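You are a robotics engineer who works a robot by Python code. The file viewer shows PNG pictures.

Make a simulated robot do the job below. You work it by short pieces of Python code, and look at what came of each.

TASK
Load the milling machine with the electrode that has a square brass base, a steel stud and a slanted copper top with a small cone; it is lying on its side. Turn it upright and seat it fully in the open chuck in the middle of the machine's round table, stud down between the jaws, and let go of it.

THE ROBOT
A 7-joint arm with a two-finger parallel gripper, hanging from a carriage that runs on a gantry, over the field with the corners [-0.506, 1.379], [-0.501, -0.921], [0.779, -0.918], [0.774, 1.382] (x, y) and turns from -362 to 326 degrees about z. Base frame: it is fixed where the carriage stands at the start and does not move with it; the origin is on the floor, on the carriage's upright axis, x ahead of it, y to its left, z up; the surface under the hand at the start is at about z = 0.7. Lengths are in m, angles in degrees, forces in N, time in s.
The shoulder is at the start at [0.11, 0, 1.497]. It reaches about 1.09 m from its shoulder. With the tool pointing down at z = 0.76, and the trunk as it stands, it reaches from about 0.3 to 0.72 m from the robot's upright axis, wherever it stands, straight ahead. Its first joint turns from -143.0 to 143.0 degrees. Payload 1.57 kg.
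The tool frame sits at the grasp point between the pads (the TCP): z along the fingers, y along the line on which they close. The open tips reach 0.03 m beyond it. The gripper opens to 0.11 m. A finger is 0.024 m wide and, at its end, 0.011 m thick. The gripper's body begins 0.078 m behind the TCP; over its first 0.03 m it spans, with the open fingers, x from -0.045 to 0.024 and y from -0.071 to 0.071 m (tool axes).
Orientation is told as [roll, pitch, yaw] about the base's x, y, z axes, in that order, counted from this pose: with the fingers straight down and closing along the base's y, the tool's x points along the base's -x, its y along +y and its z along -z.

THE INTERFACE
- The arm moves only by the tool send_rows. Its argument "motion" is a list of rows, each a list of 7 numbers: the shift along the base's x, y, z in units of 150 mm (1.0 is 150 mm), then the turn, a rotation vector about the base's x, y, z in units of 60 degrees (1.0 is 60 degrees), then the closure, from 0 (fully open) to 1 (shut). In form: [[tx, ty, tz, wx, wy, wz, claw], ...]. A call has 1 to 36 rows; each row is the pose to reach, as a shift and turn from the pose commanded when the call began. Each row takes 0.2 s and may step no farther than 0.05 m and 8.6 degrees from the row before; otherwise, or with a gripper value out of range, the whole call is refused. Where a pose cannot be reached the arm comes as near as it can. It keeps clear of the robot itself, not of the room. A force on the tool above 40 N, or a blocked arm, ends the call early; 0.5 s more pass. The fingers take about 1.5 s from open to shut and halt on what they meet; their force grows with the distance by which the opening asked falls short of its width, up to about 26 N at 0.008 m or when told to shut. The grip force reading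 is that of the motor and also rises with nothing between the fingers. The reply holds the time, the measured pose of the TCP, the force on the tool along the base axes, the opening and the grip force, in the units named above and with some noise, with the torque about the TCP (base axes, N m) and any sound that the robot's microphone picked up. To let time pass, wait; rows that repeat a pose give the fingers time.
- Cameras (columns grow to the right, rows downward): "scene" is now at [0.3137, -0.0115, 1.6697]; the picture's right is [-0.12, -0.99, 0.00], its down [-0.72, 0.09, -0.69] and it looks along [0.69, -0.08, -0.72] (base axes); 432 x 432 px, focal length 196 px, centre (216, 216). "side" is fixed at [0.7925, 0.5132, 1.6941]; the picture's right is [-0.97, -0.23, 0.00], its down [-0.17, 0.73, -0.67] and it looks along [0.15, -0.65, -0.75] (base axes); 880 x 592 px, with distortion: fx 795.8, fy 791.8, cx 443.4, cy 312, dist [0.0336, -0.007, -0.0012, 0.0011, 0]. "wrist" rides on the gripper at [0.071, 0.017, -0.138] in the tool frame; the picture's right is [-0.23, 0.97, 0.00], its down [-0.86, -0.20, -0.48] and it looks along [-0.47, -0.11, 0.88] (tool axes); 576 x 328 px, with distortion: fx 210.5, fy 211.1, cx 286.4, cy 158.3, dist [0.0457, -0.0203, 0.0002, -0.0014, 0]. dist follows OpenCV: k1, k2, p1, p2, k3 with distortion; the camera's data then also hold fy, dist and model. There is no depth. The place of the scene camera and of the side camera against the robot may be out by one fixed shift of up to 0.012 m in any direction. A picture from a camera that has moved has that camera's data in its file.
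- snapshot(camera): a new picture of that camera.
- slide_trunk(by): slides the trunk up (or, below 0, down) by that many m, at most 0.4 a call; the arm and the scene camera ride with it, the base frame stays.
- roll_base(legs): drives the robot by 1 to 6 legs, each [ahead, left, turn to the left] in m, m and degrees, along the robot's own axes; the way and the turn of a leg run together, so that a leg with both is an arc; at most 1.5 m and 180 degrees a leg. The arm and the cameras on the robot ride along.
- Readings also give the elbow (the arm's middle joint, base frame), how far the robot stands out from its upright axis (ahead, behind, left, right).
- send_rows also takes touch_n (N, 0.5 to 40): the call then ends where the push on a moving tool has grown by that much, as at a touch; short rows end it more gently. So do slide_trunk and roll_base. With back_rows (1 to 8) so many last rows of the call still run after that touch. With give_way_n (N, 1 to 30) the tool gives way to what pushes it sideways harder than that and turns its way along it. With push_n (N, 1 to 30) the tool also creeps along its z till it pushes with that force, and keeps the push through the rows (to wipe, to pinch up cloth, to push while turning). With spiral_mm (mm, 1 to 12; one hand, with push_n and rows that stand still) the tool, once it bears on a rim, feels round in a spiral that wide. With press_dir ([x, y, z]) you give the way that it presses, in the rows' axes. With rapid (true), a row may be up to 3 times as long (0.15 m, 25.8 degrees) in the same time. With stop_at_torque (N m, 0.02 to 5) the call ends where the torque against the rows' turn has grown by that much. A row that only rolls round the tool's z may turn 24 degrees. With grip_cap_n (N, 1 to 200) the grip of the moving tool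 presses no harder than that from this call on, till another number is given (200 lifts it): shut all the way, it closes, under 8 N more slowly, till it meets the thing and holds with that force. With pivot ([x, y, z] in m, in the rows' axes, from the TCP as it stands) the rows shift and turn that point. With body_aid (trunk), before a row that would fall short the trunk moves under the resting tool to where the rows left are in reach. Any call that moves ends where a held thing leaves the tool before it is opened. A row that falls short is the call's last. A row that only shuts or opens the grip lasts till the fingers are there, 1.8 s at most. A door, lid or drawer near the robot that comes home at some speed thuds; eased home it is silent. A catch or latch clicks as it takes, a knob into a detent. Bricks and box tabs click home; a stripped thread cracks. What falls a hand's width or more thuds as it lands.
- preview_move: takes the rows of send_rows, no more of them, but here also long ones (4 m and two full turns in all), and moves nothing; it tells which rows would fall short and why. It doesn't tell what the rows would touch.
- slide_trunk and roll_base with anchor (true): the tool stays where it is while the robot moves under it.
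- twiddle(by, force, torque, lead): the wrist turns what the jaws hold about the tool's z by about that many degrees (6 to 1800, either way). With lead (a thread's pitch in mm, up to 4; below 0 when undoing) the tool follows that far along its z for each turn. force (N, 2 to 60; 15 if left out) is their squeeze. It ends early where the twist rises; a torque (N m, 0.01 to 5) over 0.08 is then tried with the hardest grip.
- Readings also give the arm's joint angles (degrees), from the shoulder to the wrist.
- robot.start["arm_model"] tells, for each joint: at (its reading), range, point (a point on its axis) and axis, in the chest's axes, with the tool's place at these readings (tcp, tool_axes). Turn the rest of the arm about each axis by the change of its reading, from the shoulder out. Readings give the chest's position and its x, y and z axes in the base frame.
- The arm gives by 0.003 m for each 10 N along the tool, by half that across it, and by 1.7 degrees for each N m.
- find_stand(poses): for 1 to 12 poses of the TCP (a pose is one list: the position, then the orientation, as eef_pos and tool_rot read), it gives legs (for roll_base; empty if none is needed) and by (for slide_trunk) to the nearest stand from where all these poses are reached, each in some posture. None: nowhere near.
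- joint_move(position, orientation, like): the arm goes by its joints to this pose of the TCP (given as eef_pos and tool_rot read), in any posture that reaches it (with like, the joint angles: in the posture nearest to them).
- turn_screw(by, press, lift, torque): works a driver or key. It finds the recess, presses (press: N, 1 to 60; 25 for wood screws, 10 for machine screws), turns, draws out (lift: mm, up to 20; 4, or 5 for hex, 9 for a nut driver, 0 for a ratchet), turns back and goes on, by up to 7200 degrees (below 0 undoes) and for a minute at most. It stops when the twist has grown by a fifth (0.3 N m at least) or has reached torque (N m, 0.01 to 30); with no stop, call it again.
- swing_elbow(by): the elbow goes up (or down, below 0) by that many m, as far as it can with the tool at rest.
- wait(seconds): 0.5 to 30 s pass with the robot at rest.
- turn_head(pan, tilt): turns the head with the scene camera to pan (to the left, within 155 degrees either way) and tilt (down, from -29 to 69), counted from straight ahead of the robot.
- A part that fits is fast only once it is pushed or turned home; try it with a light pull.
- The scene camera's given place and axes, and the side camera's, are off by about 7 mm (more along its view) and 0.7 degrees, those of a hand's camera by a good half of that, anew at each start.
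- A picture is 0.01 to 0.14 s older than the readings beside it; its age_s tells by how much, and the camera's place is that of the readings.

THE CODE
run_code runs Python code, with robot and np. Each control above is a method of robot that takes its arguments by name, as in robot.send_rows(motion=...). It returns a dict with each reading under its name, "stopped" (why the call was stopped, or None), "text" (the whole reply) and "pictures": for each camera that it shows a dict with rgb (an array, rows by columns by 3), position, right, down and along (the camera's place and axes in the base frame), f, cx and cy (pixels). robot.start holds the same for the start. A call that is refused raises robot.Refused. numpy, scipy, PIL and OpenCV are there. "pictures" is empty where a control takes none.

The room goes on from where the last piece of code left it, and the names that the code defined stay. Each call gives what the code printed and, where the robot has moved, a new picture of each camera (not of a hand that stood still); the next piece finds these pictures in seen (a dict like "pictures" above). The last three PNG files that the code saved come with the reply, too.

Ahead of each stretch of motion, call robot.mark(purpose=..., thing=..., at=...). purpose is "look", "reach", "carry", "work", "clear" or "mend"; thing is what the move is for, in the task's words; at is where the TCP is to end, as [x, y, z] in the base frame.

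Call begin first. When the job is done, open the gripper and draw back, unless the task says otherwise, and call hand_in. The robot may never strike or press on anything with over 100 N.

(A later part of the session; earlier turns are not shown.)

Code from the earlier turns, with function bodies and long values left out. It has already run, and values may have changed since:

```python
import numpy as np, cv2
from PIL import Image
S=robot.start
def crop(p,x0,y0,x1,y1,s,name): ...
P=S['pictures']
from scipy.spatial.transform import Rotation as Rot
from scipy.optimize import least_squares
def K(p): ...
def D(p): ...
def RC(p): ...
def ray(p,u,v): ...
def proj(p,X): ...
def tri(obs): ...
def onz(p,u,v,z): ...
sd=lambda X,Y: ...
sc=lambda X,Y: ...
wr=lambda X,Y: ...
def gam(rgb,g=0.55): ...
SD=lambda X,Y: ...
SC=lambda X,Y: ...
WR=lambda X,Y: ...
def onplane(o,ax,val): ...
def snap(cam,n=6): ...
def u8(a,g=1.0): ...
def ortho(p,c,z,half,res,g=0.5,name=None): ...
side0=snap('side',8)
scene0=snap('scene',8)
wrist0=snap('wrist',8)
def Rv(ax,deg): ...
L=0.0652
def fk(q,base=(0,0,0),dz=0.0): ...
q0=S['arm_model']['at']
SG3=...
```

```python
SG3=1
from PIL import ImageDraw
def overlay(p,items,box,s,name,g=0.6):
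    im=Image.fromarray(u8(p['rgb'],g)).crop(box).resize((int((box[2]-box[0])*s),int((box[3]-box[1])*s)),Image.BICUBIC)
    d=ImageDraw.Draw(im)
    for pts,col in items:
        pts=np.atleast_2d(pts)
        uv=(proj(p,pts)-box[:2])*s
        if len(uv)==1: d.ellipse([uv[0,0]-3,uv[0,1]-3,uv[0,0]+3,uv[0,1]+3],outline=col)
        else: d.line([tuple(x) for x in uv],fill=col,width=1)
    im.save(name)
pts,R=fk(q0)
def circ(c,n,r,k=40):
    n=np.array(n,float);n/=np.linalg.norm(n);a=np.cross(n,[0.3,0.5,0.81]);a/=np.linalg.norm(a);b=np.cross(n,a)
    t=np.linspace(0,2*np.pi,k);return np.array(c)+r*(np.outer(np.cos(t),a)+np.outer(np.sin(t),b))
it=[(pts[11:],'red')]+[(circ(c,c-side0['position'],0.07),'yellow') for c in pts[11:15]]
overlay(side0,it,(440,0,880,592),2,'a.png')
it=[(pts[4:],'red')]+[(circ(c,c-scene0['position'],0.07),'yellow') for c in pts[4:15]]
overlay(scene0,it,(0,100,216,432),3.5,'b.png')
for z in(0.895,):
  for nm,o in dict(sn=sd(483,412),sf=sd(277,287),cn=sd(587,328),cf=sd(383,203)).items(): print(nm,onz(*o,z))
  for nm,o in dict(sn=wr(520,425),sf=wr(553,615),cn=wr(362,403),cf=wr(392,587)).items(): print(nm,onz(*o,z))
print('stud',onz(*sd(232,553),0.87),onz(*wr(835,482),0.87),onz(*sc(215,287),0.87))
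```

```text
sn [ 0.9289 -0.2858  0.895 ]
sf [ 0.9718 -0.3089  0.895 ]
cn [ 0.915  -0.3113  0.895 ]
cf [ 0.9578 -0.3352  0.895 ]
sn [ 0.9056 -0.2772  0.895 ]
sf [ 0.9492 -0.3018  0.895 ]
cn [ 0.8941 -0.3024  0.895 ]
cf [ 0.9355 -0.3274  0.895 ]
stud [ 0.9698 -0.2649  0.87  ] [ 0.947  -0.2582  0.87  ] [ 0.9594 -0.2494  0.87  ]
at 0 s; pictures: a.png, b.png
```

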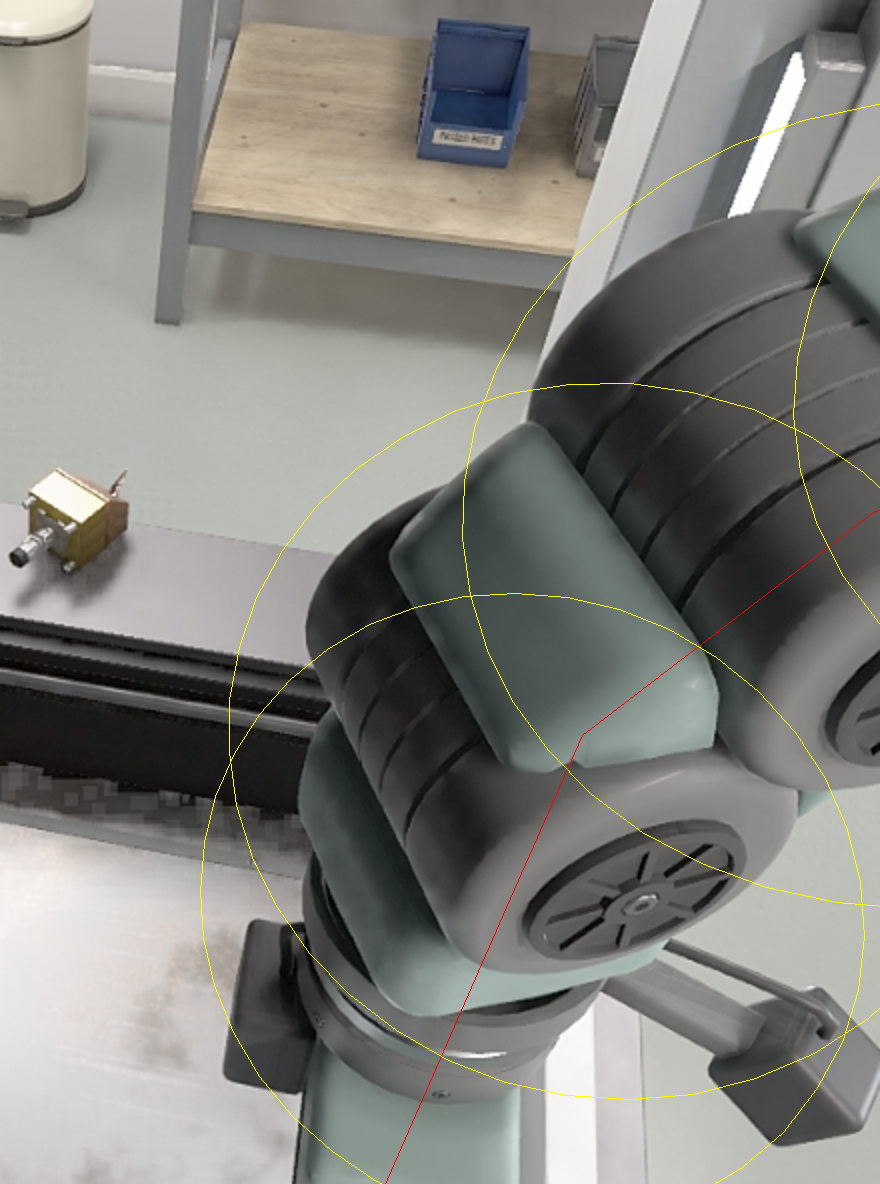

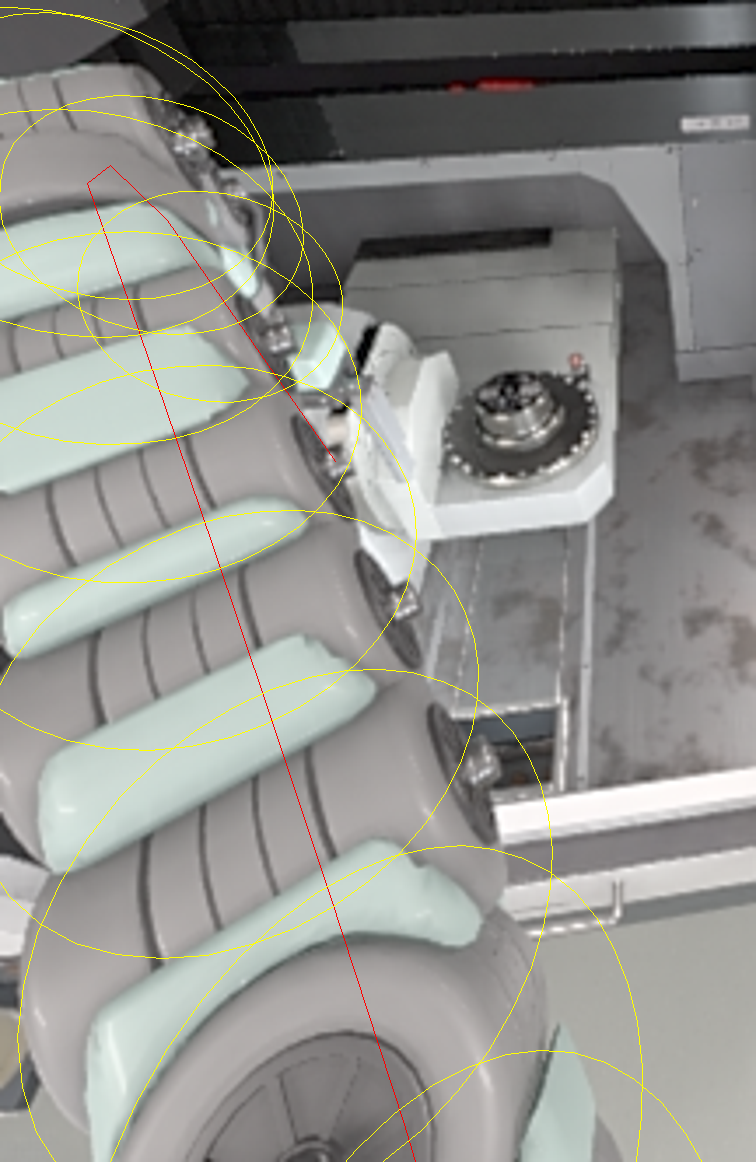

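```python
R0=np.diag([-1,1,-1.])
def Rof(rpy): return Rot.from_euler('xyz',rpy,degrees=True).as_matrix()@R0
def rpyof(R): return Rot.from_matrix(R@R0).as_euler('xyz',degrees=True)
Z=np.array([0,0,1.])
def Rgrasp(head,th):
    a=np.array([np.cos(np.radians(head)),np.sin(np.radians(head)),0]);t=np.radians(th)
    z=-np.cos(t)*Z-np.sin(t)*a; x=np.cos(t)*a-np.sin(t)*Z
    return np.c_[x,np.cross(z,x),z]
def Rplace(head,th):
    h=-np.array([np.cos(np.radians(head)),np.sin(np.radians(head)),0]);t=np.radians(th)
    z=-np.cos(t)*h-np.sin(t)*Z; x=np.cos(t)*Z-np.sin(t)*h
    return np.c_[x,np.cross(z,x),z]
rng=np.array(S['arm_model']['range']); gain=np.array([1,3,2,4,1,3,1.])
def ik(p,R,qi,base,dz,w=0.002):
    qi=np.clip(np.array(qi,float),rng[:,0]+1e-3,rng[:,1]-1e-3)
    def f(q):
        pts,Rq=fk(q,base,dz)
        return np.r_[(pts[-1]-p)*10,Rot.from_matrix(Rq@R.T).as_rotvec()*2,w*np.radians(q-qi)*gain]
    s=least_squares(f,qi,bounds=(rng[:,0],rng[:,1]))
    e=f(s.x); return s.x,np.linalg.norm(e[:3])/10,np.degrees(np.linalg.norm(e[3:6])/2)
OBS={'col':([0.55,-0.36,0],[0.645,-0.17,2.5]),'lock':([0.48,-0.28,1.38],[0.56,-0.17,1.62]),'lamp':([0.63,-0.33,1.0],[0.67,-0.2,1.36]),
 'lintel':([0.6,-0.34,1.52],[1.3,-0.22,2.5]),'bar':([0.68,-0.24,1.44],[0.92,-0.14,2.5]),'spindle':([0.85,0.3,1.44],[1.3,0.8,2.5]),
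 'trun':([0.85,0.35,0],[1.25,0.8,1.1]),'cradle':([0.87,0.12,0],[1.2,0.35,0.94]),'front':([0.5,-0.2,0],[0.58,0.8,0.81])}
def clear(q,base,dz):
    pts,R=fk(q,base,dz); C=[(c,0.062) for c in pts[:14]]+[(pts[14],0.05),(pts[-1]+R@[0.075,0.017,-0.15],0.03)]+[(pts[-1]+R@[-0.01,y,-0.11],0.035) for y in(-.045,.045)]
    out={}
    for k,(lo,hi) in OBS.items():
        out[k]=min(np.linalg.norm(c-np.clip(c,lo,hi))-r for c,r in C)
    k=min(out,key=out.get); return k,round(out[k],3)
pg=np.array([0.93,-0.305,0.882]); pp=np.array([1.025,0.245,1.03])
for th in(10,25):
    Rg=Rgrasp(-119,th);Rp=Rplace(0,th)
    print(th,rpyof(Rg).round(1),rpyof(Rp).round(1))
    print(robot.find_stand(poses=[list(pg)+list(rpyof(Rg)),list(pp)+list(rpyof(Rp))]))
    for base in[(0.2,0.1,0),(0.25,0.1,0),(0.25,0.2,0),(0.3,0.15,0),(0.35,0.15,0)]:
        for dz in(0,-0.1,-0.2):
            q,e,er=ik(pg,Rg,[35,20,0,0,0,-25,-90],base,dz)
            q2,e2,er2=ik(pp,Rp,[-20,10,0,10,0,0,-160],base,dz)
            print(base,dz,q.round(),round(e,3),clear(q,base,dz),'|',q2.round(),round(e2,3),clear(q2,base,dz))
```

```text
10 [  0. -10.  61.] [  0.  80. 180.]
{'stopped': None, 'text': 'legs: [[0.225, -0.075, 0.0]]\nby: -0.1', 'legs': [[0.225, -0.075, 0.0]], 'by': -0.1, 'pictures': {}}
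(0.2, 0.1, 0) 0 [  36.   26.    0.    0.   10.  -23. -100.] 0.03 ('lamp', np.float64(-0.038)) | [ -15.    7.   -4.   22.  -37.  -11. -151.] 0.0 ('trun', np.float64(0.025))
(0.2, 0.1, 0) -0.1 [ 37.  29.   0.   0.  10. -27. -99.] 0.02 ('col', np.float64(-0.041)) | [ -18.    8.   -2.   26.  -26.  -17. -163.] 0.0 ('trun', np.float64(0.025))
(0.2, 0.1, 0) -0.2 [ 37.  32.   1.   1.  10. -31. -97.] 0.016 ('col', np.float64(-0.044)) | [ -19.   11.   -1.   28.  -21.  -22. -169.] 0.0 ('front', np.float64(0.017))
(0.25, 0.1, 0) 0 [  39.   26.    0.    0.   10.  -25. -102.] 0.015 ('col', np.float64(-0.035)) | [ -16.    4.   -6.   25.  -37.  -11. -158.] 0.0 ('trun', np.float64(0.025))
(0.25, 0.1, 0) -0.1 [  39.   29.    0.    1.   10.  -30. -101.] 0.006 ('col', np.float64(-0.03)) | [ -20.    6.   -4.   29.  -28.  -18. -166.] 0.0 ('trun', np.float64(0.025))
(0.25, 0.1, 0) -0.2 [  39.   32.    1.    1.   10.  -33. -100.] 0.003 ('lamp', np.float64(-0.027)) | [ -21.    9.   -2.   31.  -25.  -24. -172.] 0.0 ('front', np.float64(0.001))
(0.25, 0.2, 0) 0 [  45.   26.    0.    0.   10.  -23. -108.] 0.041 ('col', np.float64(-0.003)) | [  -8.    3.    2.   27.  -12.  -12. -165.] 0.0 ('trun', np.float64(0.025))
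(0.25, 0.2, 0) -0.1 [  45.   29.    0.    0.   10.  -27. -107.] 0.03 ('col', np.float64(-0.003)) | [  -8.    4.    3.   31.   -7.  -19. -169.] 0.0 ('trun', np.float64(0.025))
(0.25, 0.2, 0) -0.2 [  45.   32.    1.    0.   10.  -30. -105.] 0.026 ('col', np.float64(-0.003)) | [  -8.    7.    3.   33.   -4.  -25. -172.] 0.0 ('front', np.float64(-0.006))
(0.3, 0.15, 0) 0 [  45.   26.    0.    0.   10.  -26. -108.] 0.013 ('col', np.float64(-0.004)) | [ -14.    0.   -4.   29.  -25.  -13. -166.] 0.0 ('trun', np.float64(0.025))
(0.3, 0.15, 0) -0.1 [  45.   29.    0.    1.   10.  -30. -107.] 0.004 ('col', np.float64(-0.002)) | [ -16.    2.   -2.   33.  -20.  -20. -171.] 0.0 ('trun', np.float64(0.025))
(0.3, 0.15, 0) -0.2 [  45.   32.    1.    1.   10.  -34. -105.] 0.001 ('col', np.float64(-0.001)) | [ -17.    6.    1.   36.  -16.  -27. -172.] 0.0 ('front', np.float64(-0.016))
(0.35, 0.15, 0) 0 [  48.   26.    0.    1.   10.  -28. -111.] 0.001 ('lamp', np.float64(0.013)) | [ -17.   -2.   -6.   31.  -27.  -13. -168.] 0.0 ('trun', np.float64(0.025))
(0.35, 0.15, 0) -0.1 [  23.   30.   18.   -0.   10.  -31. -119.] 0.0 ('lamp', np.float64(0.056)) | [ -20.   -0.   -3.   36.  -24.  -21. -172.] 0.0 ('trun', np.float64(0.025))
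(0.35, 0.15, 0) -0.2 [  18.   33.   21.    1.    3.  -34. -119.] 0.0 ('lamp', np.float64(0.064)) | [ -24.    4.   -1.   37.  -28.  -26. -172.] 0.015 ('front', np.float64(-0.026))
25 [  0. -25.  61.] [  0.  65. 180.]
{'stopped': None, 'text': 'legs: [[0.225, -0.075, 0.0]]\nby: -0.2', 'legs': [[0.225, -0.075, 0.0]], 'by': -0.2, 'pictures': {}}
(0.2, 0.1, 0) 0 [  41.   26.    1.    0.   25.  -24. -108.] 0.037 ('lamp', np.float64(-0.062)) | [ -18.    9.    0.   24.  -19.  -20. -162.] 0.0 ('trun', np.float64(0.025))
(0.2, 0.1, 0) -0.1 [  41.   28.    1.    0.   24.  -28. -105.] 0.025 ('col', np.float64(-0.062)) | [ -19.   11.    0.   27.  -17.  -25. -168.] 0.0 ('trun', np.float64(0.025))
(0.2, 0.1, 0) -0.2 [  42.   31.    1.    0.   24.  -31. -102.] 0.021 ('col', np.float64(-0.062)) | [ -19.   14.    0.   28.  -17.  -30. -172.] 0.0 ('trun', np.float64(0.025))
(0.25, 0.1, 0) 0 [  44.   25.    1.    0.   24.  -26. -111.] 0.022 ('col', np.float64(-0.062)) | [ -19.    6.   -3.   27.  -23.  -21. -165.] 0.0 ('trun', np.float64(0.025))
(0.25, 0.1, 0) -0.1 [  44.   28.    1.    0.   24.  -30. -107.] 0.012 ('col', np.float64(-0.061)) | [ -20.    8.   -3.   30.  -22.  -27. -171.] 0.0 ('trun', np.float64(0.025))
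(0.25, 0.1, 0) -0.2 [  44.   31.    1.    0.   24.  -33. -104.] 0.008 ('lamp', np.float64(-0.061)) | [ -22.   12.    1.   32.  -18.  -33. -172.] 0.0 ('trun', np.float64(0.025))
(0.25, 0.2, 0) 0 [  49.   26.    1.    0.   23.  -23. -115.] 0.05 ('col', np.float64(-0.041)) | [  -9.    5.    4.   29.   -3.  -22. -168.] 0.0 ('trun', np.float64(0.025))
(0.25, 0.2, 0) -0.1 [  49.   29.    1.    0.   23.  -27. -112.] 0.039 ('col', np.float64(-0.045)) | [  -8.    7.    4.   32.   -1.  -28. -171.] 0.0 ('trun', np.float64(0.025))
(0.25, 0.2, 0) -0.2 [  49.   31.    1.    0.   23.  -30. -109.] 0.034 ('col', np.float64(-0.044)) | [  -7.   11.    4.   33.    1.  -34. -172.] 0.0 ('trun', np.float64(0.025))
(0.3, 0.15, 0) 0 [  50.   26.    1.    0.   23.  -27. -115.] 0.023 ('col', np.float64(-0.043)) | [ -15.    2.   -1.   31.  -17.  -23. -169.] 0.0 ('trun', np.float64(0.025))
(0.3, 0.15, 0) -0.1 [  50.   28.    1.    0.   23.  -31. -112.] 0.013 ('col', np.float64(-0.041)) | [ -16.    5.    0.   34.  -14.  -30. -172.] 0.0 ('trun', np.float64(0.025))
(0.3, 0.15, 0) -0.2 [  50.   31.    1.    1.   23.  -34. -109.] 0.009 ('col', np.float64(-0.039)) | [ -16.    9.    3.   36.  -10.  -36. -172.] 0.0 ('front', np.float64(0.015))
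(0.35, 0.15, 0) 0 [  53.   25.    1.    1.   23.  -28. -118.] 0.012 ('lamp', np.float64(-0.027)) | [ -18.   -0.   -3.   34.  -20.  -23. -171.] 0.0 ('trun', np.float64(0.025))
(0.35, 0.15, 0) -0.1 [  53.   28.    1.    1.   23.  -33. -115.] 0.003 ('lamp', np.float64(-0.031)) | [ -20.    3.    0.   37.  -18.  -31. -172.] 0.004 ('trun', np.float64(0.023))
(0.35, 0.15, 0) -0.2 [  61.   30.   -4.    3.   24.  -37. -107.] 0.0 ('lamp', np.float64(-0.046)) | [ -24.    9.    4.   37.  -22.  -38. -172.] 0.023 ('trun', np.float64(0.007))
at 0 s; pictures: scene, wrist, side
```

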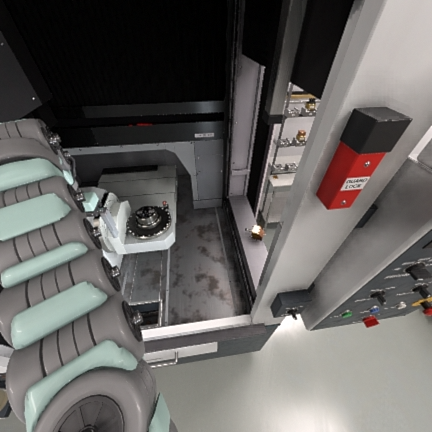

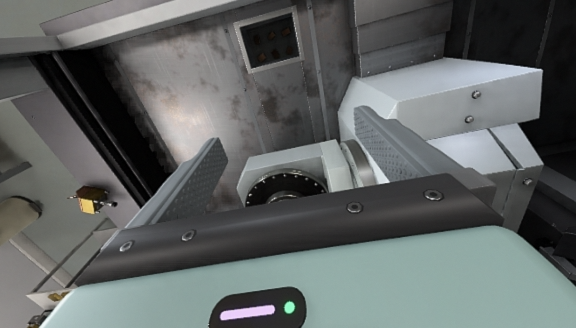

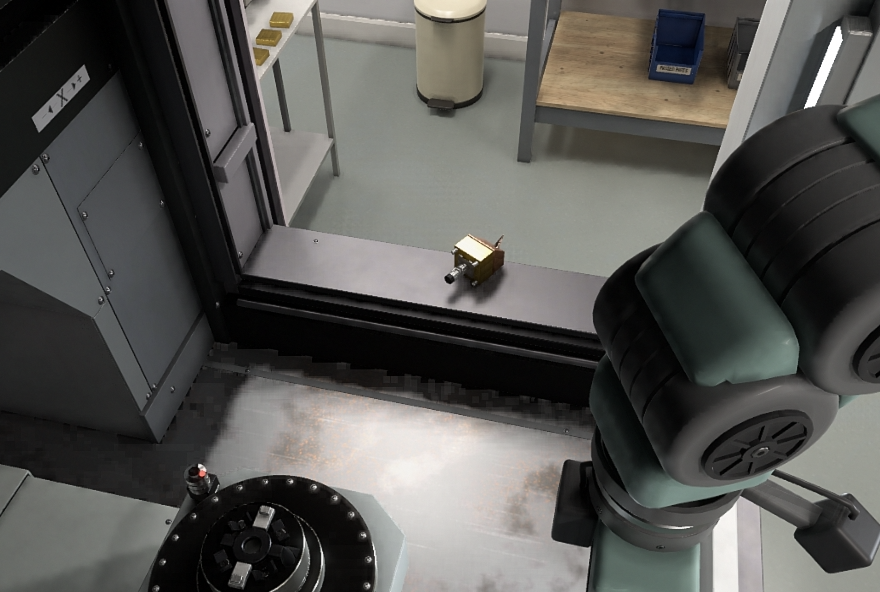

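```python
robot.mark(purpose="look",thing="top of the milling machine's door opening",at=S['eef_pos'])
r=robot.turn_head(pan=0,tilt=-15)
print(r['text'])
up=snap('scene',4)
print({a:b for a,b in up.items() if a!='rgb'})
crop(u8(up['rgb'],0.6),0,0,432,432,2.5,'a.png')
```

```text
time_s: 1.7
eef_pos: [0.7271, 0.2994, 1.213]
tool_rot: [0.1, 0.0, 0.1]
force: [0.1, -0.4, 1.2]
ft_torque: [0.0, 0.0, 0.0]
opening: 0.11
gripper_force: 0.0
joint angles: [-23.6, 36.2, -1.5, 0.8, 1.1, -37.2, 26.8]
elbow: [0.5348, 0.2029, 1.4698]
trunk travel left (down, up): [-0.35, 0.245]
robot x, y, heading: [-0.0004, -0.0007, 0.1]
stands out: [0.794, 0.14, 0.371, 0.1]
chest position: [-0.001, -0.0001, 1.412]
chest axes: [[1.0, 0.0, 0.0], [0.0, 1.0, 0.0], [0.0, 0.0, 1.0]]
head pan, tilt: [0.0, -15.1]
{'position': array([0.3199, 0.    , 1.7846]), 'right': array([ 3.e-04, -1.e+00,  0.e+00]), 'down': array([ 2.599e-01,  1.000e-04, -9.656e-01]), 'along': array([9.656e-01, 3.000e-04, 2.599e-01]), 'f': 196.3, 'cx': 216.0, 'cy': 216.0, 'age_s': 0.1}
at 2 s; pictures: scene, wrist, side, a.png
```

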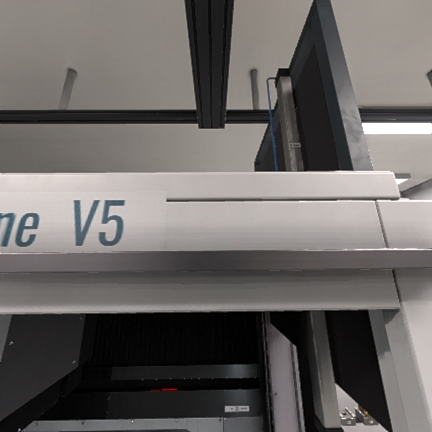

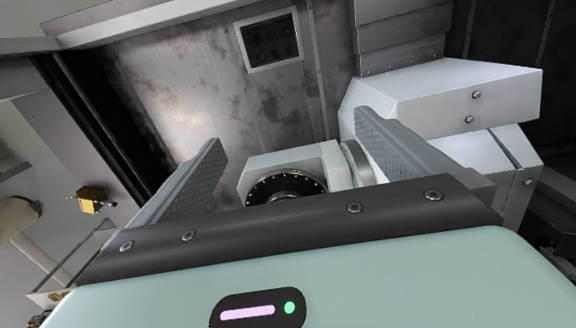

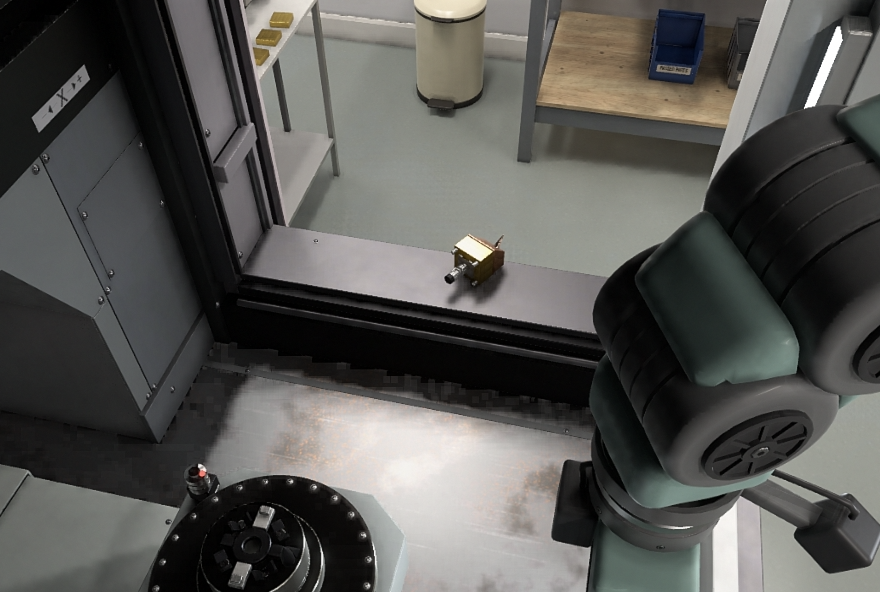

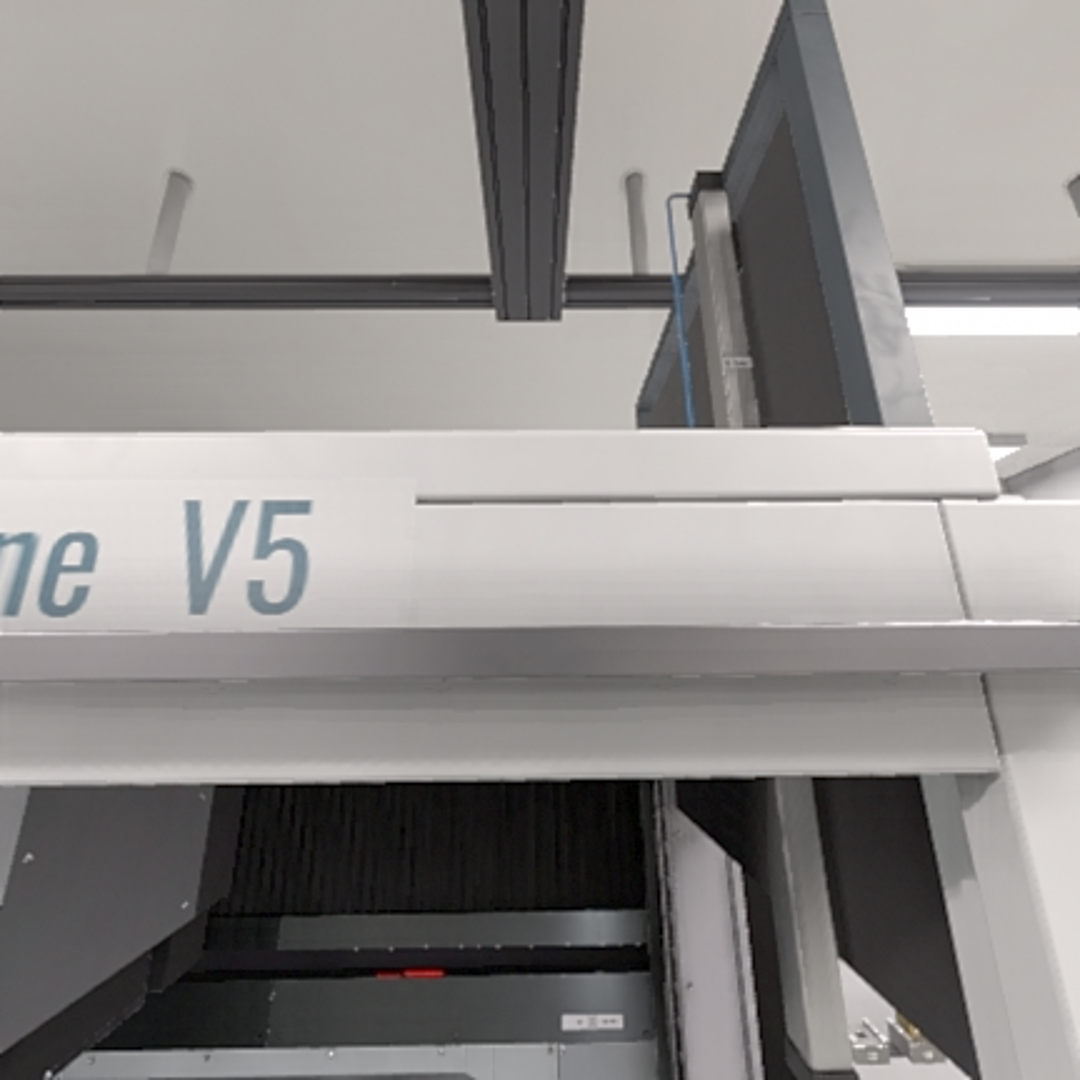

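```python
UP=lambda X,Y:(up,X/2.5,Y/2.5)
print('label',tri([UP(592,1022),SC(511,339),SD(90,147)]))
print('cyl bottom cap',tri([UP(805,1072),SC(672,290)]),tri([UP(853,1068),SC(705,290)]))
print('lintel far',tri([UP(678,808),SC(607,133)]))
print('spindle screw',tri([UP(186,905),SC(84,246)]),'corner',tri([UP(225,900),SC(130,243)]),tri([UP(205,912),SC(108,260)]))
for x in(0.5,0.53,0.56):
    print(x,'door corner',onplane(UP(1000,770),0,x),'rail',onplane(UP(900,625),0,x),onplane(UP(900,672),0,x),'col edges',onplane(UP(920,778),0,x),onplane(UP(960,790),0,x))
for zz in(0.80,0.845):
  print([onplane(WR(*q),2,zz) for q in[(140,108),(123,80),(88,52),(100,78),(62,124),(115,115),(108,195),(22,218)]])
# vertical edges in the side view: horizontal bearing lines
for q in[(1060,290),(1150,0),(1190,0),(1262,28),(1305,28),(1207,160),(1240,160)]:
    print(q,[onplane(SD(*q),1,y) for y in(-0.19,-0.23,-0.335)])
crop(u8(wrist0['rgb'],0.6),0,0,130,130,7,'a.png')
crop(u8(side0['rgb'],0.6),680,0,880,220,4,'b.png')
```

```text
label (array([ 1.3328, -0.0822,  1.2209]), [0.0083, 0.0078, 0.0092])
cyl bottom cap (array([ 0.7547, -0.1853,  1.5105]), [0.0025, 0.0025]) (array([ 0.7677, -0.2241,  1.5046]), [0.0046, 0.0046])
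lintel far (array([ 1.2341, -0.228 ,  1.5634]), [0.0038, 0.0038])
spindle screw (array([1.1072, 0.4931, 1.4725]), [0.0023, 0.0023]) corner (array([1.1458, 0.4593, 1.4641]), [0.0004, 0.0004]) (array([1.1492, 0.4947, 1.4453]), [0.0065, 0.0065])
0.5 door corner [ 0.5   -0.155  1.753] rail [ 0.5   -0.131  1.801] [ 0.5   -0.127  1.785] col edges [ 0.5   -0.128  1.75 ] [ 0.5   -0.14   1.747]
0.53 door corner [ 0.53  -0.181  1.747] rail [ 0.53  -0.152  1.804] [ 0.53  -0.149  1.785] col edges [ 0.53  -0.149  1.745] [ 0.53  -0.164  1.74 ]
0.56 door corner [ 0.56  -0.207  1.742] rail [ 0.56  -0.174  1.807] [ 0.56  -0.17   1.785] col edges [ 0.56  -0.17   1.739] [ 0.56  -0.187  1.734]
[array([ 0.56 , -0.181,  0.8  ]), array([ 0.534, -0.18 ,  0.8  ]), array([ 0.504, -0.198,  0.8  ]), array([ 0.526, -0.202,  0.8  ]), array([ 0.553, -0.273,  0.8  ]), array([ 0.559, -0.211,  0.8  ]), array([ 0.627, -0.277,  0.8  ]), array([ 0.624, -0.395,  0.8  ])]
[array([ 0.568, -0.14 ,  0.845]), array([ 0.544, -0.14 ,  0.845]), array([ 0.516, -0.156,  0.845]), array([ 0.537, -0.16 ,  0.845]), array([ 0.561, -0.225,  0.845]), array([ 0.567, -0.168,  0.845]), array([ 0.629, -0.229,  0.845]), array([ 0.627, -0.337,  0.845])]
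(1060, 290) [array([ 0.674, -0.19 ,  1.146]), array([ 0.668, -0.23 ,  1.115]), array([ 0.65 , -0.335,  1.034])]
(1150, 0) [array([ 0.677, -0.19 ,  1.359]), array([ 0.67, -0.23,  1.34]), array([ 0.653, -0.335,  1.29 ])]
(1190, 0) [array([ 0.656, -0.19 ,  1.361]), array([ 0.648, -0.23 ,  1.342]), array([ 0.627, -0.335,  1.292])]
(1262, 28) [array([ 0.613, -0.19 ,  1.349]), array([ 0.603, -0.23 ,  1.329]), array([ 0.576, -0.335,  1.278])]
(1305, 28) [array([ 0.591, -0.19 ,  1.351]), array([ 0.58 , -0.23 ,  1.332]), array([ 0.55 , -0.335,  1.281])]
(1207, 160) [array([ 0.614, -0.19 ,  1.262]), array([ 0.604, -0.23 ,  1.237]), array([ 0.577, -0.335,  1.173])]
(1240, 160) [array([ 0.595, -0.19 ,  1.265]), array([ 0.584, -0.23 ,  1.24 ]), array([ 0.555, -0.335,  1.176])]
at 2 s; pictures: a.png, b.png
```

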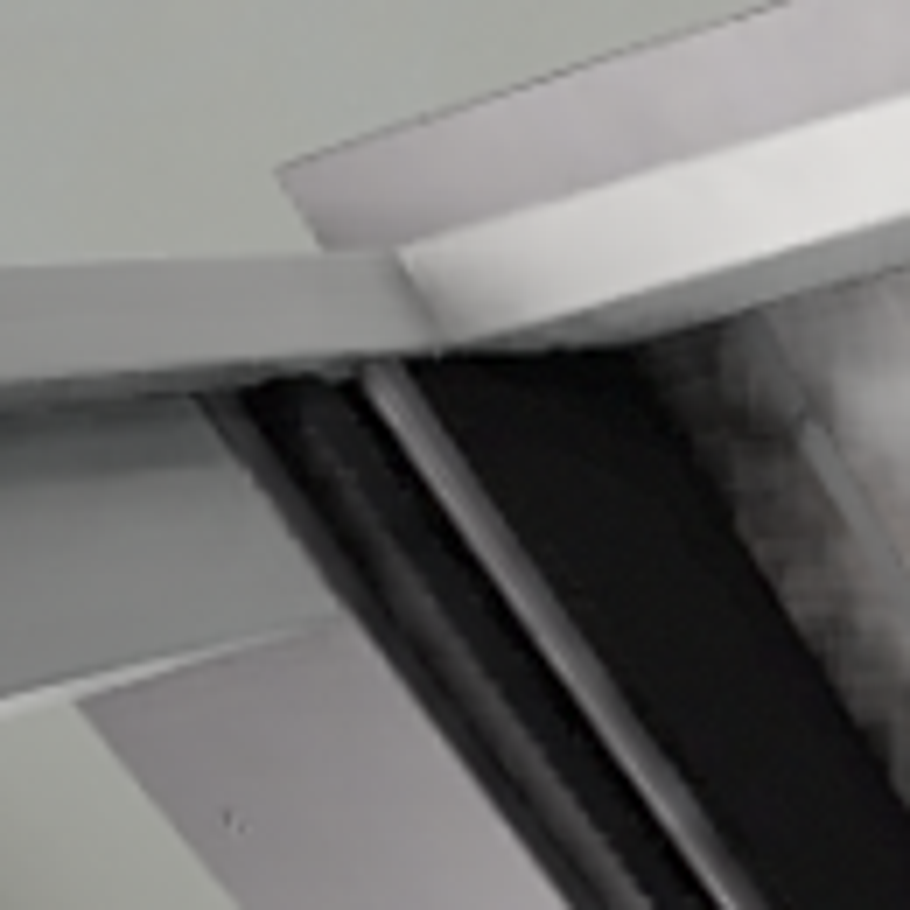

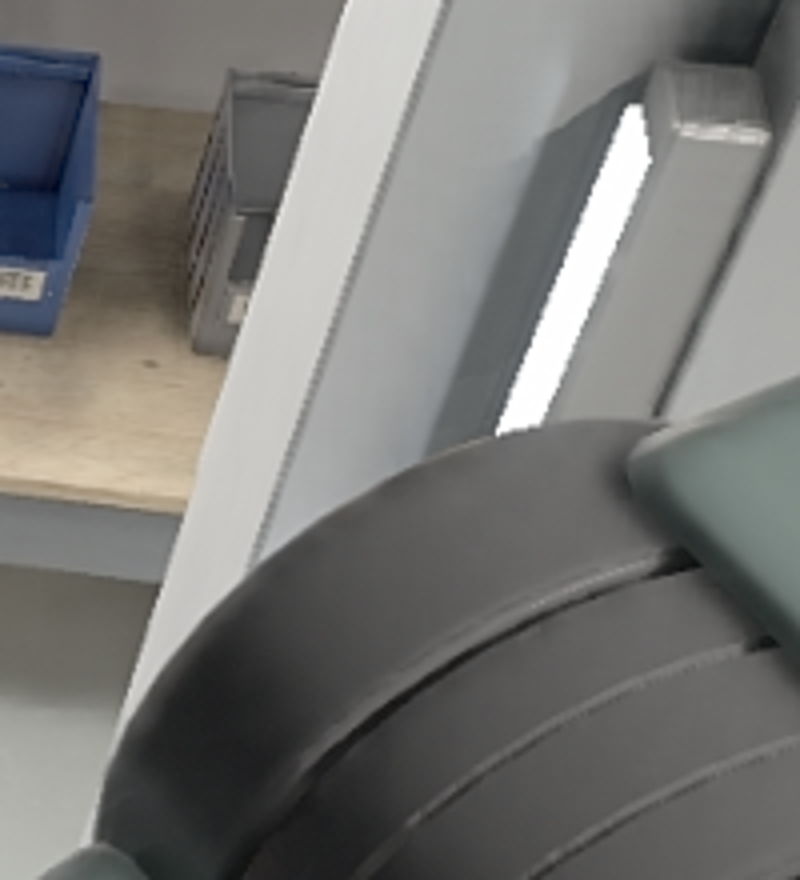

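```python
for p in[(1.0,0.1,1.2),(1.05,0.1,1.2),(1.1,0.1,1.2),(1.1,0.1,1.1),(1.1,0.1,1.0),(1.15,0.1,1.0),(1.2,0.1,1.0),(1.25,0.1,0.9),(1.3,0.1,0.9)]:
    print(p,robot.find_stand(poses=[list(p)+[0,0,0]])['text'].replace('\n',' '))
OBS={'col':([0.52,-0.36,0],[0.57,-0.165,2.5]),'lock':([0.46,-0.28,1.38],[0.54,-0.17,1.62]),'lamp':([0.56,-0.24,1.0],[0.61,-0.185,1.37]),
 'jamb':([0.56,-0.345,0],[0.645,-0.22,2.5]),
 'lintel':([0.6,-0.34,1.54],[1.3,-0.22,2.5]),'bar':([0.73,-0.24,1.48],[0.81,-0.17,2.5]),'spindle':([0.85,0.44,1.43],[1.3,0.8,2.5]),
 'trun':([0.85,0.35,0],[1.25,0.8,1.1]),'cradle':([0.87,0.12,0],[1.2,0.35,0.94]),'front':([0.5,-0.2,0],[0.58,0.8,0.81])}
for th in(0,10,20):
    Rg=Rgrasp(-119,th)
    print(th)
    for base in[(0.27,0.05,0),(0.27,0.1,0),(0.3,0.05,0),(0.3,0.1,0),(0.33,0.05,0),(0.33,0.1,0),(0.33,0.13,0)]:
        for dz in(-0.15,):
            q,e,er=ik(pg,Rg,[30,25,5,0,0,-25,-90],base,dz,0.01)
            q2,e2,er2=ik(pp,Rplace(0,th),[-20,10,0,10,0,0,-160],base,dz,0.01)
            q3,e3,er3=ik(np.array([1.033,0.235,1.03]),Rplace(90,th),[20,20,0,10,-70,-30,-170],base,dz,0.01)
            print(base,dz,q.round(),round(e,3),clear(q,base,dz),'|',q2.round(),round(e2,3),clear(q2,base,dz),'|',q3.round(),round(e3,3),clear(q3,base,dz))
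```

```text
(1.0, 0.1, 1.2) legs: [[0.75, -0.525, 0.0]] by: 0.0
(1.05, 0.1, 1.2) legs: [[0.75, -0.525, 0.0]] by: 0.0
(1.1, 0.1, 1.2) legs: [[0.75, -0.525, 0.0]] by: 0.0
(1.1, 0.1, 1.1) legs: [[0.3, 0.075, 0.0]] by: -0.1
(1.1, 0.1, 1.0) legs: [[0.375, 0.0, 0.0]] by: -0.1
(1.15, 0.1, 1.0) legs: [[0.375, 0.075, 0.0]] by: -0.1
(1.2, 0.1, 1.0) legs: None by: None
(1.25, 0.1, 0.9) legs: [[0.7748, -0.5258, 0.0], [0.0, 0.0, 30.0]] by: -0.3
(1.3, 0.1, 0.9) legs: None by: None
0
(0.27, 0.05, 0) -0.15 [  -2.   32.   24.   -1.   -5.  -30. -106.] 0.0 ('jamb', np.float64(0.082)) | [ -25.    6.   -8.   29.  -44.  -14. -161.] 0.0 ('front', np.float64(0.017)) | [  28.   34.  -36.  -17. -164.  -27.   15.] 0.115 ('cradle', np.float64(-0.041))
(0.27, 0.1, 0) -0.15 [  18.   32.   13.   -2.   -3.  -30. -104.] 0.0 ('jamb', np.float64(0.072)) | [ -20.    5.   -6.   30.  -33.  -15. -167.] 0.0 ('front', np.float64(0.009)) | [  20.   27.   -2.   -1.  -95.   35. -105.] 0.0 ('cradle', np.float64(0.045))
(0.3, 0.05, 0) -0.15 [ -11.   32.   31.    0.   -4.  -31. -111.] 0.0 ('jamb', np.float64(0.105)) | [ -28.    4.   -9.   30.  -46.  -15. -164.] 0.0 ('front', np.float64(0.012)) | [  28.   33.  -36.  -17. -164.  -28.   14.] 0.13 ('cradle', np.float64(-0.055))
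(0.3, 0.1, 0) -0.15 [   5.   32.   23.   -1.   -4.  -30. -111.] 0.0 ('jamb', np.float64(0.103)) | [ -23.    3.   -6.   32.  -34.  -16. -169.] 0.0 ('front', np.float64(0.003)) | [ -67.    2.   36.    2. -164.  -30.   76.] 0.06 ('cradle', np.float64(-0.035))
(0.33, 0.05, 0) -0.15 [ -18.   27.   36.    5.   10.  -35. -112.] 0.0 ('jamb', np.float64(0.11)) | [ -31.    3.  -10.   32.  -48.  -15. -165.] 0.0 ('front', np.float64(0.008)) | [  27.   32.  -36.  -17. -164.  -30.   13.] 0.144 ('cradle', np.float64(-0.062))
(0.33, 0.1, 0) -0.15 [  -4.   32.   29.   -0.   -4.  -31. -116.] 0.0 ('jamb', np.float64(0.122)) | [ -26.    2.   -7.   33.  -36.  -16. -170.] 0.0 ('front', np.float64(-0.001)) | [-122.  -24.   26.   -0. -105.  -32.   79.] 0.0 ('cradle', np.float64(0.045))
(0.33, 0.13, 0) -0.15 [   7.   32.   24.   -1.   -4.  -30. -115.] 0.0 ('jamb', np.float64(0.12)) | [ -22.    1.   -5.   34.  -29.  -17. -171.] 0.0 ('front', np.float64(-0.006)) | [-123.  -24.   23.   -1. -105.  -33.   80.] 0.0 ('cradle', np.float64(0.045))
10
(0.27, 0.05, 0) -0.15 [   6.   34.   22.   -3.    2.  -29. -110.] 0.0 ('jamb', np.float64(0.044)) | [ -27.    7.   -6.   30.  -37.  -21. -168.] 0.0 ('trun', np.float64(0.025)) | [ -18.    7.   36.   29.   81.  -13. -172.] 0.065 ('col', np.float64(0.029))
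(0.27, 0.1, 0) -0.15 [  29.   32.    8.   -1.    8.  -31. -106.] 0.0 ('jamb', np.float64(0.027)) | [ -22.    6.   -4.   32.  -28.  -22. -171.] 0.0 ('front', np.float64(0.024)) | [ -11.    7.   36.   30.   84.  -14. -172.] 0.069 ('col', np.float64(0.055))
(0.3, 0.05, 0) -0.15 [  -3.   33.   29.   -2.    1.  -30. -115.] 0.0 ('jamb', np.float64(0.069)) | [ -30.    6.   -7.   32.  -40.  -21. -170.] 0.0 ('trun', np.float64(0.025)) | [ -14.    7.   36.   31.   84.  -14. -172.] 0.062 ('col', np.float64(0.025))
(0.3, 0.1, 0) -0.15 [  15.   33.   19.   -3.    3.  -30. -114.] 0.0 ('jamb', np.float64(0.061)) | [ -24.    5.   -4.   33.  -30.  -22. -172.] 0.0 ('front', np.float64(0.018)) | [  -7.    7.   36.   31.   87.  -14. -172.] 0.066 ('col', np.float64(0.046))
(0.33, 0.05, 0) -0.15 [ -11.   33.   35.   -1.    0.  -31. -119.] 0.0 ('jamb', np.float64(0.091)) | [ -33.    5.   -8.   33.  -43.  -22. -171.] 0.0 ('front', np.float64(0.022)) | [  -9.    7.   36.   32.   87.  -14. -172.] 0.059 ('col', np.float64(0.019))
(0.33, 0.1, 0) -0.15 [   6.   33.   26.   -2.    1.  -30. -119.] 0.0 ('jamb', np.float64(0.087)) | [ -27.    3.   -4.   35.  -32.  -23. -172.] 0.0 ('front', np.float64(0.011)) | [  -2.    7.   36.   33.   91.  -15. -172.] 0.064 ('col', np.float64(0.043))
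(0.33, 0.13, 0) -0.15 [  18.   33.   19.   -3.    3.  -30. -117.] 0.0 ('jamb', np.float64(0.079)) | [ -23.    3.   -2.   36.  -25.  -24. -172.] 0.0 ('front', np.float64(0.007)) | [   2.    8.   36.   33.   92.  -15. -172.] 0.067 ('col', np.float64(0.056))
20
(0.27, 0.05, 0) -0.15 [  17.   34.   18.   -4.   12.  -30. -114.] 0.0 ('jamb', np.float64(0.005)) | [ -27.    9.   -6.   31.  -34.  -27. -172.] 0.0 ('trun', np.float64(0.025)) | [ -17.    9.   36.   30.   83.  -18. -172.] 0.068 ('col', np.float64(0.037))
(0.27, 0.1, 0) -0.15 [  44.   30.    1.    1.   19.  -32. -105.] 0.002 ('jamb', np.float64(-0.024)) | [ -22.    8.   -2.   32.  -23.  -28. -172.] 0.0 ('trun', np.float64(0.025)) | [ -11.    9.   36.   30.   85.  -18. -172.] 0.072 ('col', np.float64(0.059))
(0.3, 0.05, 0) -0.15 [   8.   35.   25.   -5.    7.  -30. -119.] 0.0 ('jamb', np.float64(0.028)) | [ -31.    8.   -5.   33.  -35.  -28. -172.] 0.0 ('trun', np.float64(0.025)) | [ -13.    9.   36.   31.   86.  -18. -172.] 0.064 ('col', np.float64(0.033))
(0.3, 0.1, 0) -0.15 [  28.   33.   13.   -3.   15.  -31. -115.] 0.0 ('jamb', np.float64(0.018)) | [ -25.    7.   -1.   34.  -25.  -29. -172.] 0.0 ('trun', np.float64(0.025)) | [  -6.    9.   36.   32.   89.  -19. -172.] 0.069 ('col', np.float64(0.054))
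(0.33, 0.05, 0) -0.15 [   0.   35.   32.   -4.    4.  -31. -123.] 0.0 ('jamb', np.float64(0.052)) | [ -34.    7.   -4.   34.  -37.  -29. -172.] 0.0 ('trun', np.float64(0.025)) | [  -9.    9.   36.   33.   90.  -19. -172.] 0.061 ('col', np.float64(0.026))
(0.33, 0.1, 0) -0.15 [  19.   34.   21.   -4.    9.  -30. -121.] 0.0 ('jamb', np.float64(0.043)) | [ -27.    5.   -1.   36.  -26.  -30. -172.] 0.0 ('trun', np.float64(0.025)) | [  -0.   11.   31.   33.   91.  -23. -172.] 0.068 ('col', np.float64(0.069))
(0.33, 0.13, 0) -0.15 [  32.   32.   13.   -3.   15.  -32. -118.] 0.0 ('jamb', np.float64(0.033)) | [ -22.    5.    1.   37.  -20.  -31. -172.] 0.0 ('trun', np.float64(0.025)) | [   5.   12.   24.   32.   91.  -27. -172.] 0.074 ('trun', np.float64(0.086))
at 2 s; pictures: scene, wrist, side
```

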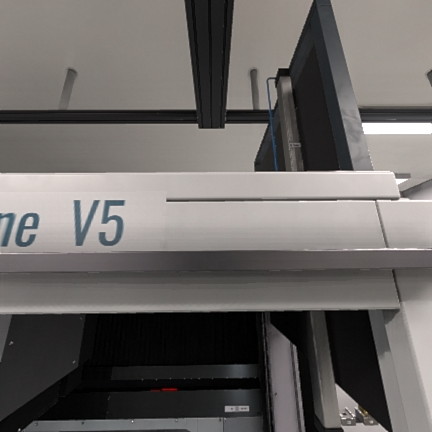

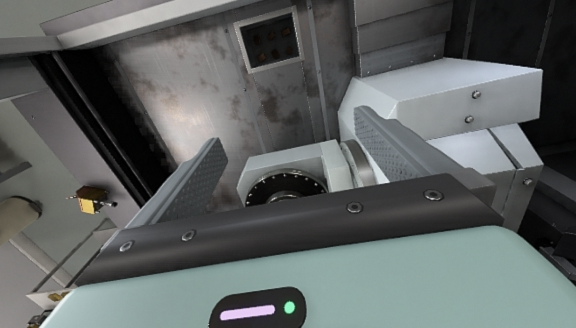

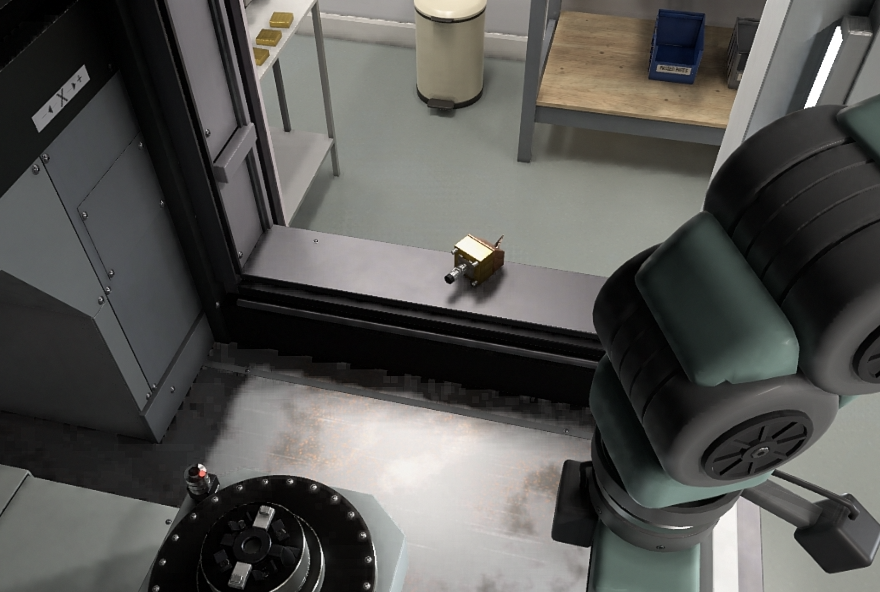

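```python
for q in[(124.3,244.3),(127.9,200.7),(117,216.4),(121,202),(131,210),(110,188),(114,198)]:
    print(q,[onplane((P['scene'],)+q,1,y) for y in(0.33,0.36,0.40)])
for q in[(706,318),(740,308),(722,420),(775,410),(706,340),(765,312)]:
    print(q,[onplane(WR(*q),2,z) for z in(0.93,1.0,1.08)])
# camera in tool frame
Rt=Rof(S['tool_rot']); pt=np.array(S['eef_pos'])
Rtc=Rt.T@RC(wrist0); ptc=Rt.T@(wrist0['position']-pt); print(Rtc.round(4),ptc.round(4))
def wcam(p,R):
    c=dict(wrist0); M=R@Rtc; c.update(position=p+R@ptc,right=M[:,0],down=M[:,1],along=M[:,2]); return c
def arc(leg,s):
    t=np.radians(leg[2])*s
    if abs(t)<1e-6: return (leg[0]*s,leg[1]*s,0)
    A=np.array([[np.sin(t),-(1-np.cos(t))],[1-np.cos(t),np.sin(t)]])/np.radians(leg[2]); return tuple(A@leg[:2])+(leg[2]*s,)
leg=np.array([0.28,0.2,-26.])
it=[]
for s in np.arange(0,1.01,0.125):
    b=arc(leg,s); pts,R=fk(q0,b,-0.11); c=wcam(pts[-1],R)
    print(s,np.round(b,3),pts[-1].round(3),clear(q0,b,-0.11),proj(c,[1.03,0.245,1.0]).round())
```

```text
(124.3, 244.3) [array([0.872, 0.33 , 0.955]), array([0.921, 0.36 , 0.892]), array([0.986, 0.4  , 0.808])]
(127.9, 200.7) [array([1.082, 0.33 , 1.027]), array([1.15 , 0.36 , 0.971]), array([1.24 , 0.4  , 0.895])]
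(117, 216.4) [array([0.926, 0.33 , 1.077]), array([0.98 , 0.36 , 1.025]), array([1.052, 0.4  , 0.956])]
(121, 202) [array([1.012, 0.33 , 1.081]), array([1.073, 0.36 , 1.03 ]), array([1.155, 0.4  , 0.961])]
(131, 210) [array([1.072, 0.33 , 0.973]), array([1.139, 0.36 , 0.912]), array([1.228, 0.4  , 0.83 ])]
(110, 188) [array([0.978, 0.33 , 1.186]), array([1.037, 0.36 , 1.143]), array([1.115, 0.4  , 1.087])]
(114, 198) [array([0.972, 0.33 , 1.139]), array([1.03 , 0.36 , 1.093]), array([1.107, 0.4  , 1.031])]
(706, 318) [array([0.865, 0.345, 0.93 ]), array([0.83, 0.34, 1.  ]), array([0.791, 0.335, 1.08 ])]
(740, 308) [array([0.862, 0.38 , 0.93 ]), array([0.828, 0.369, 1.   ]), array([0.789, 0.357, 1.08 ])]
(722, 420) [array([0.994, 0.344, 0.93 ]), array([0.938, 0.339, 1.   ]), array([0.874, 0.334, 1.08 ])]
(775, 410) [array([0.994, 0.403, 0.93 ]), array([0.938, 0.388, 1.   ]), array([0.874, 0.372, 1.08 ])]
(706, 340) [array([0.889, 0.342, 0.93 ]), array([0.851, 0.337, 1.   ]), array([0.807, 0.332, 1.08 ])]
(765, 312) [array([0.872, 0.403, 0.93 ]), array([0.836, 0.389, 1.   ]), array([0.795, 0.372, 1.08 ])]
[[-2.290e-01 -8.547e-01 -4.660e-01]
 [ 9.734e-01 -2.008e-01 -1.101e-01]
 [ 5.000e-04 -4.788e-01  8.779e-01]] [ 0.0699  0.0164 -0.1385]
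0.0 [0. 0. 0.] [0.727 0.301 1.103] ('trun', np.float64(0.124)) [[295. 277.]]
0.125 [ 0.036  0.024 -3.25 ] [0.779 0.283 1.103] ('trun', np.float64(0.094)) [[307. 256.]]
0.25 [ 0.073  0.046 -6.5  ] [0.829 0.262 1.103] ('trun', np.float64(0.086)) [[319. 233.]]
0.375 [ 0.111  0.066 -9.75 ] [0.879 0.239 1.103] ('trun', np.float64(0.097)) [[331. 204.]]
0.5 [  0.15    0.083 -13.   ] [0.926 0.212 1.103] ('trun', np.float64(0.113)) [[342. 171.]]
0.625 [  0.19    0.099 -16.25 ] [0.973 0.183 1.103] ('trun', np.float64(0.134)) [[354. 129.]]
0.75 [  0.231   0.112 -19.5  ] [1.017 0.152 1.103] ('trun', np.float64(0.16)) [[366.  77.]]
0.875 [  0.273   0.122 -22.75 ] [1.06  0.118 1.103] ('col', np.float64(0.185)) [[378.   8.]]
1.0 [  0.315   0.131 -26.   ] [1.1   0.082 1.103] ('col', np.float64(0.179)) [[389. -83.]]
at 2 s; pictures: none, as the robot has not moved
```

```python
robot.mark(purpose="reach",thing="electrode lying on the window sill",at=[1.026,0.146,1.103])
r=robot.turn_head(pan=8,tilt=55)
r=robot.slide_trunk(by=-0.11); print(r['text'])
VIEWS=[]
def view(r,n=5):
    w=snap('wrist',n); v=dict(p=np.array(r['eef_pos']),R=Rof(r['tool_rot']),cam=w,opening=r['opening']); VIEWS.append(v); return w
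view(S); 
VIEWS[0]['cam']=wrist0
w1=view(r)
r=robot.roll_base(legs=[list(leg*0.77)]); print(r['text'])
w2=view(r)
print(arc(leg,0.77))
crop(u8(w2['rgb'],0.55),0,0,576,328,2.2,'a.png')
```

```text
time_s: 5.4
eef_pos: [0.7278, 0.3011, 1.1032]
tool_rot: [0.1, 0.0, 0.1]
force: [0.1, 0.1, -0.8]
ft_torque: [-0.01, 0.03, 0.0]
opening: 0.11
gripper_force: 0.1
joint angles: [-23.9, 36.3, -1.3, 0.7, 1.0, -37.2, 26.7]
elbow: [0.5317, 0.204, 1.3593]
trunk travel left (down, up): [-0.24, 0.355]
robot x, y, heading: [-0.0004, -0.0007, 0.1]
stands out: [0.794, 0.14, 0.372, 0.1]
chest position: [-0.0001, -0.0014, 1.3036]
chest axes: [[1.0, 0.0, -0.0001], [0.0, 1.0, 0.0], [0.0001, 0.0, 1.0]]
head pan, tilt: [7.9, 55.1]
time_s: 7.5
eef_pos: [1.0265, 0.1439, 1.1028]
tool_rot: [0.1, 0.1, -20.0]
force: [0.4, -0.6, -1.2]
ft_torque: [-0.01, 0.0, 0.0]
opening: 0.11
gripper_force: 0.0
joint angles: [-23.9, 36.2, -1.3, 0.7, 1.0, -37.2, 26.8]
elbow: [0.8078, 0.118, 1.359]
trunk travel left (down, up): [-0.24, 0.355]
robot x, y, heading: [0.2394, 0.1098, -20.2]
stands out: [0.794, 0.14, 0.372, 0.1]
chest position: [0.2387, 0.1106, 1.3024]
chest axes: [[0.9397, -0.3421, 0.0001], [0.3421, 0.9397, 0.0], [-0.0001, 0.0, 1.0]]
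head pan, tilt: [7.9, 55.1]
(np.float64(0.23787189781681897), np.float64(0.11360015845929554), np.float64(-20.02))
at 7 s; pictures: scene, wrist, side, a.png
```

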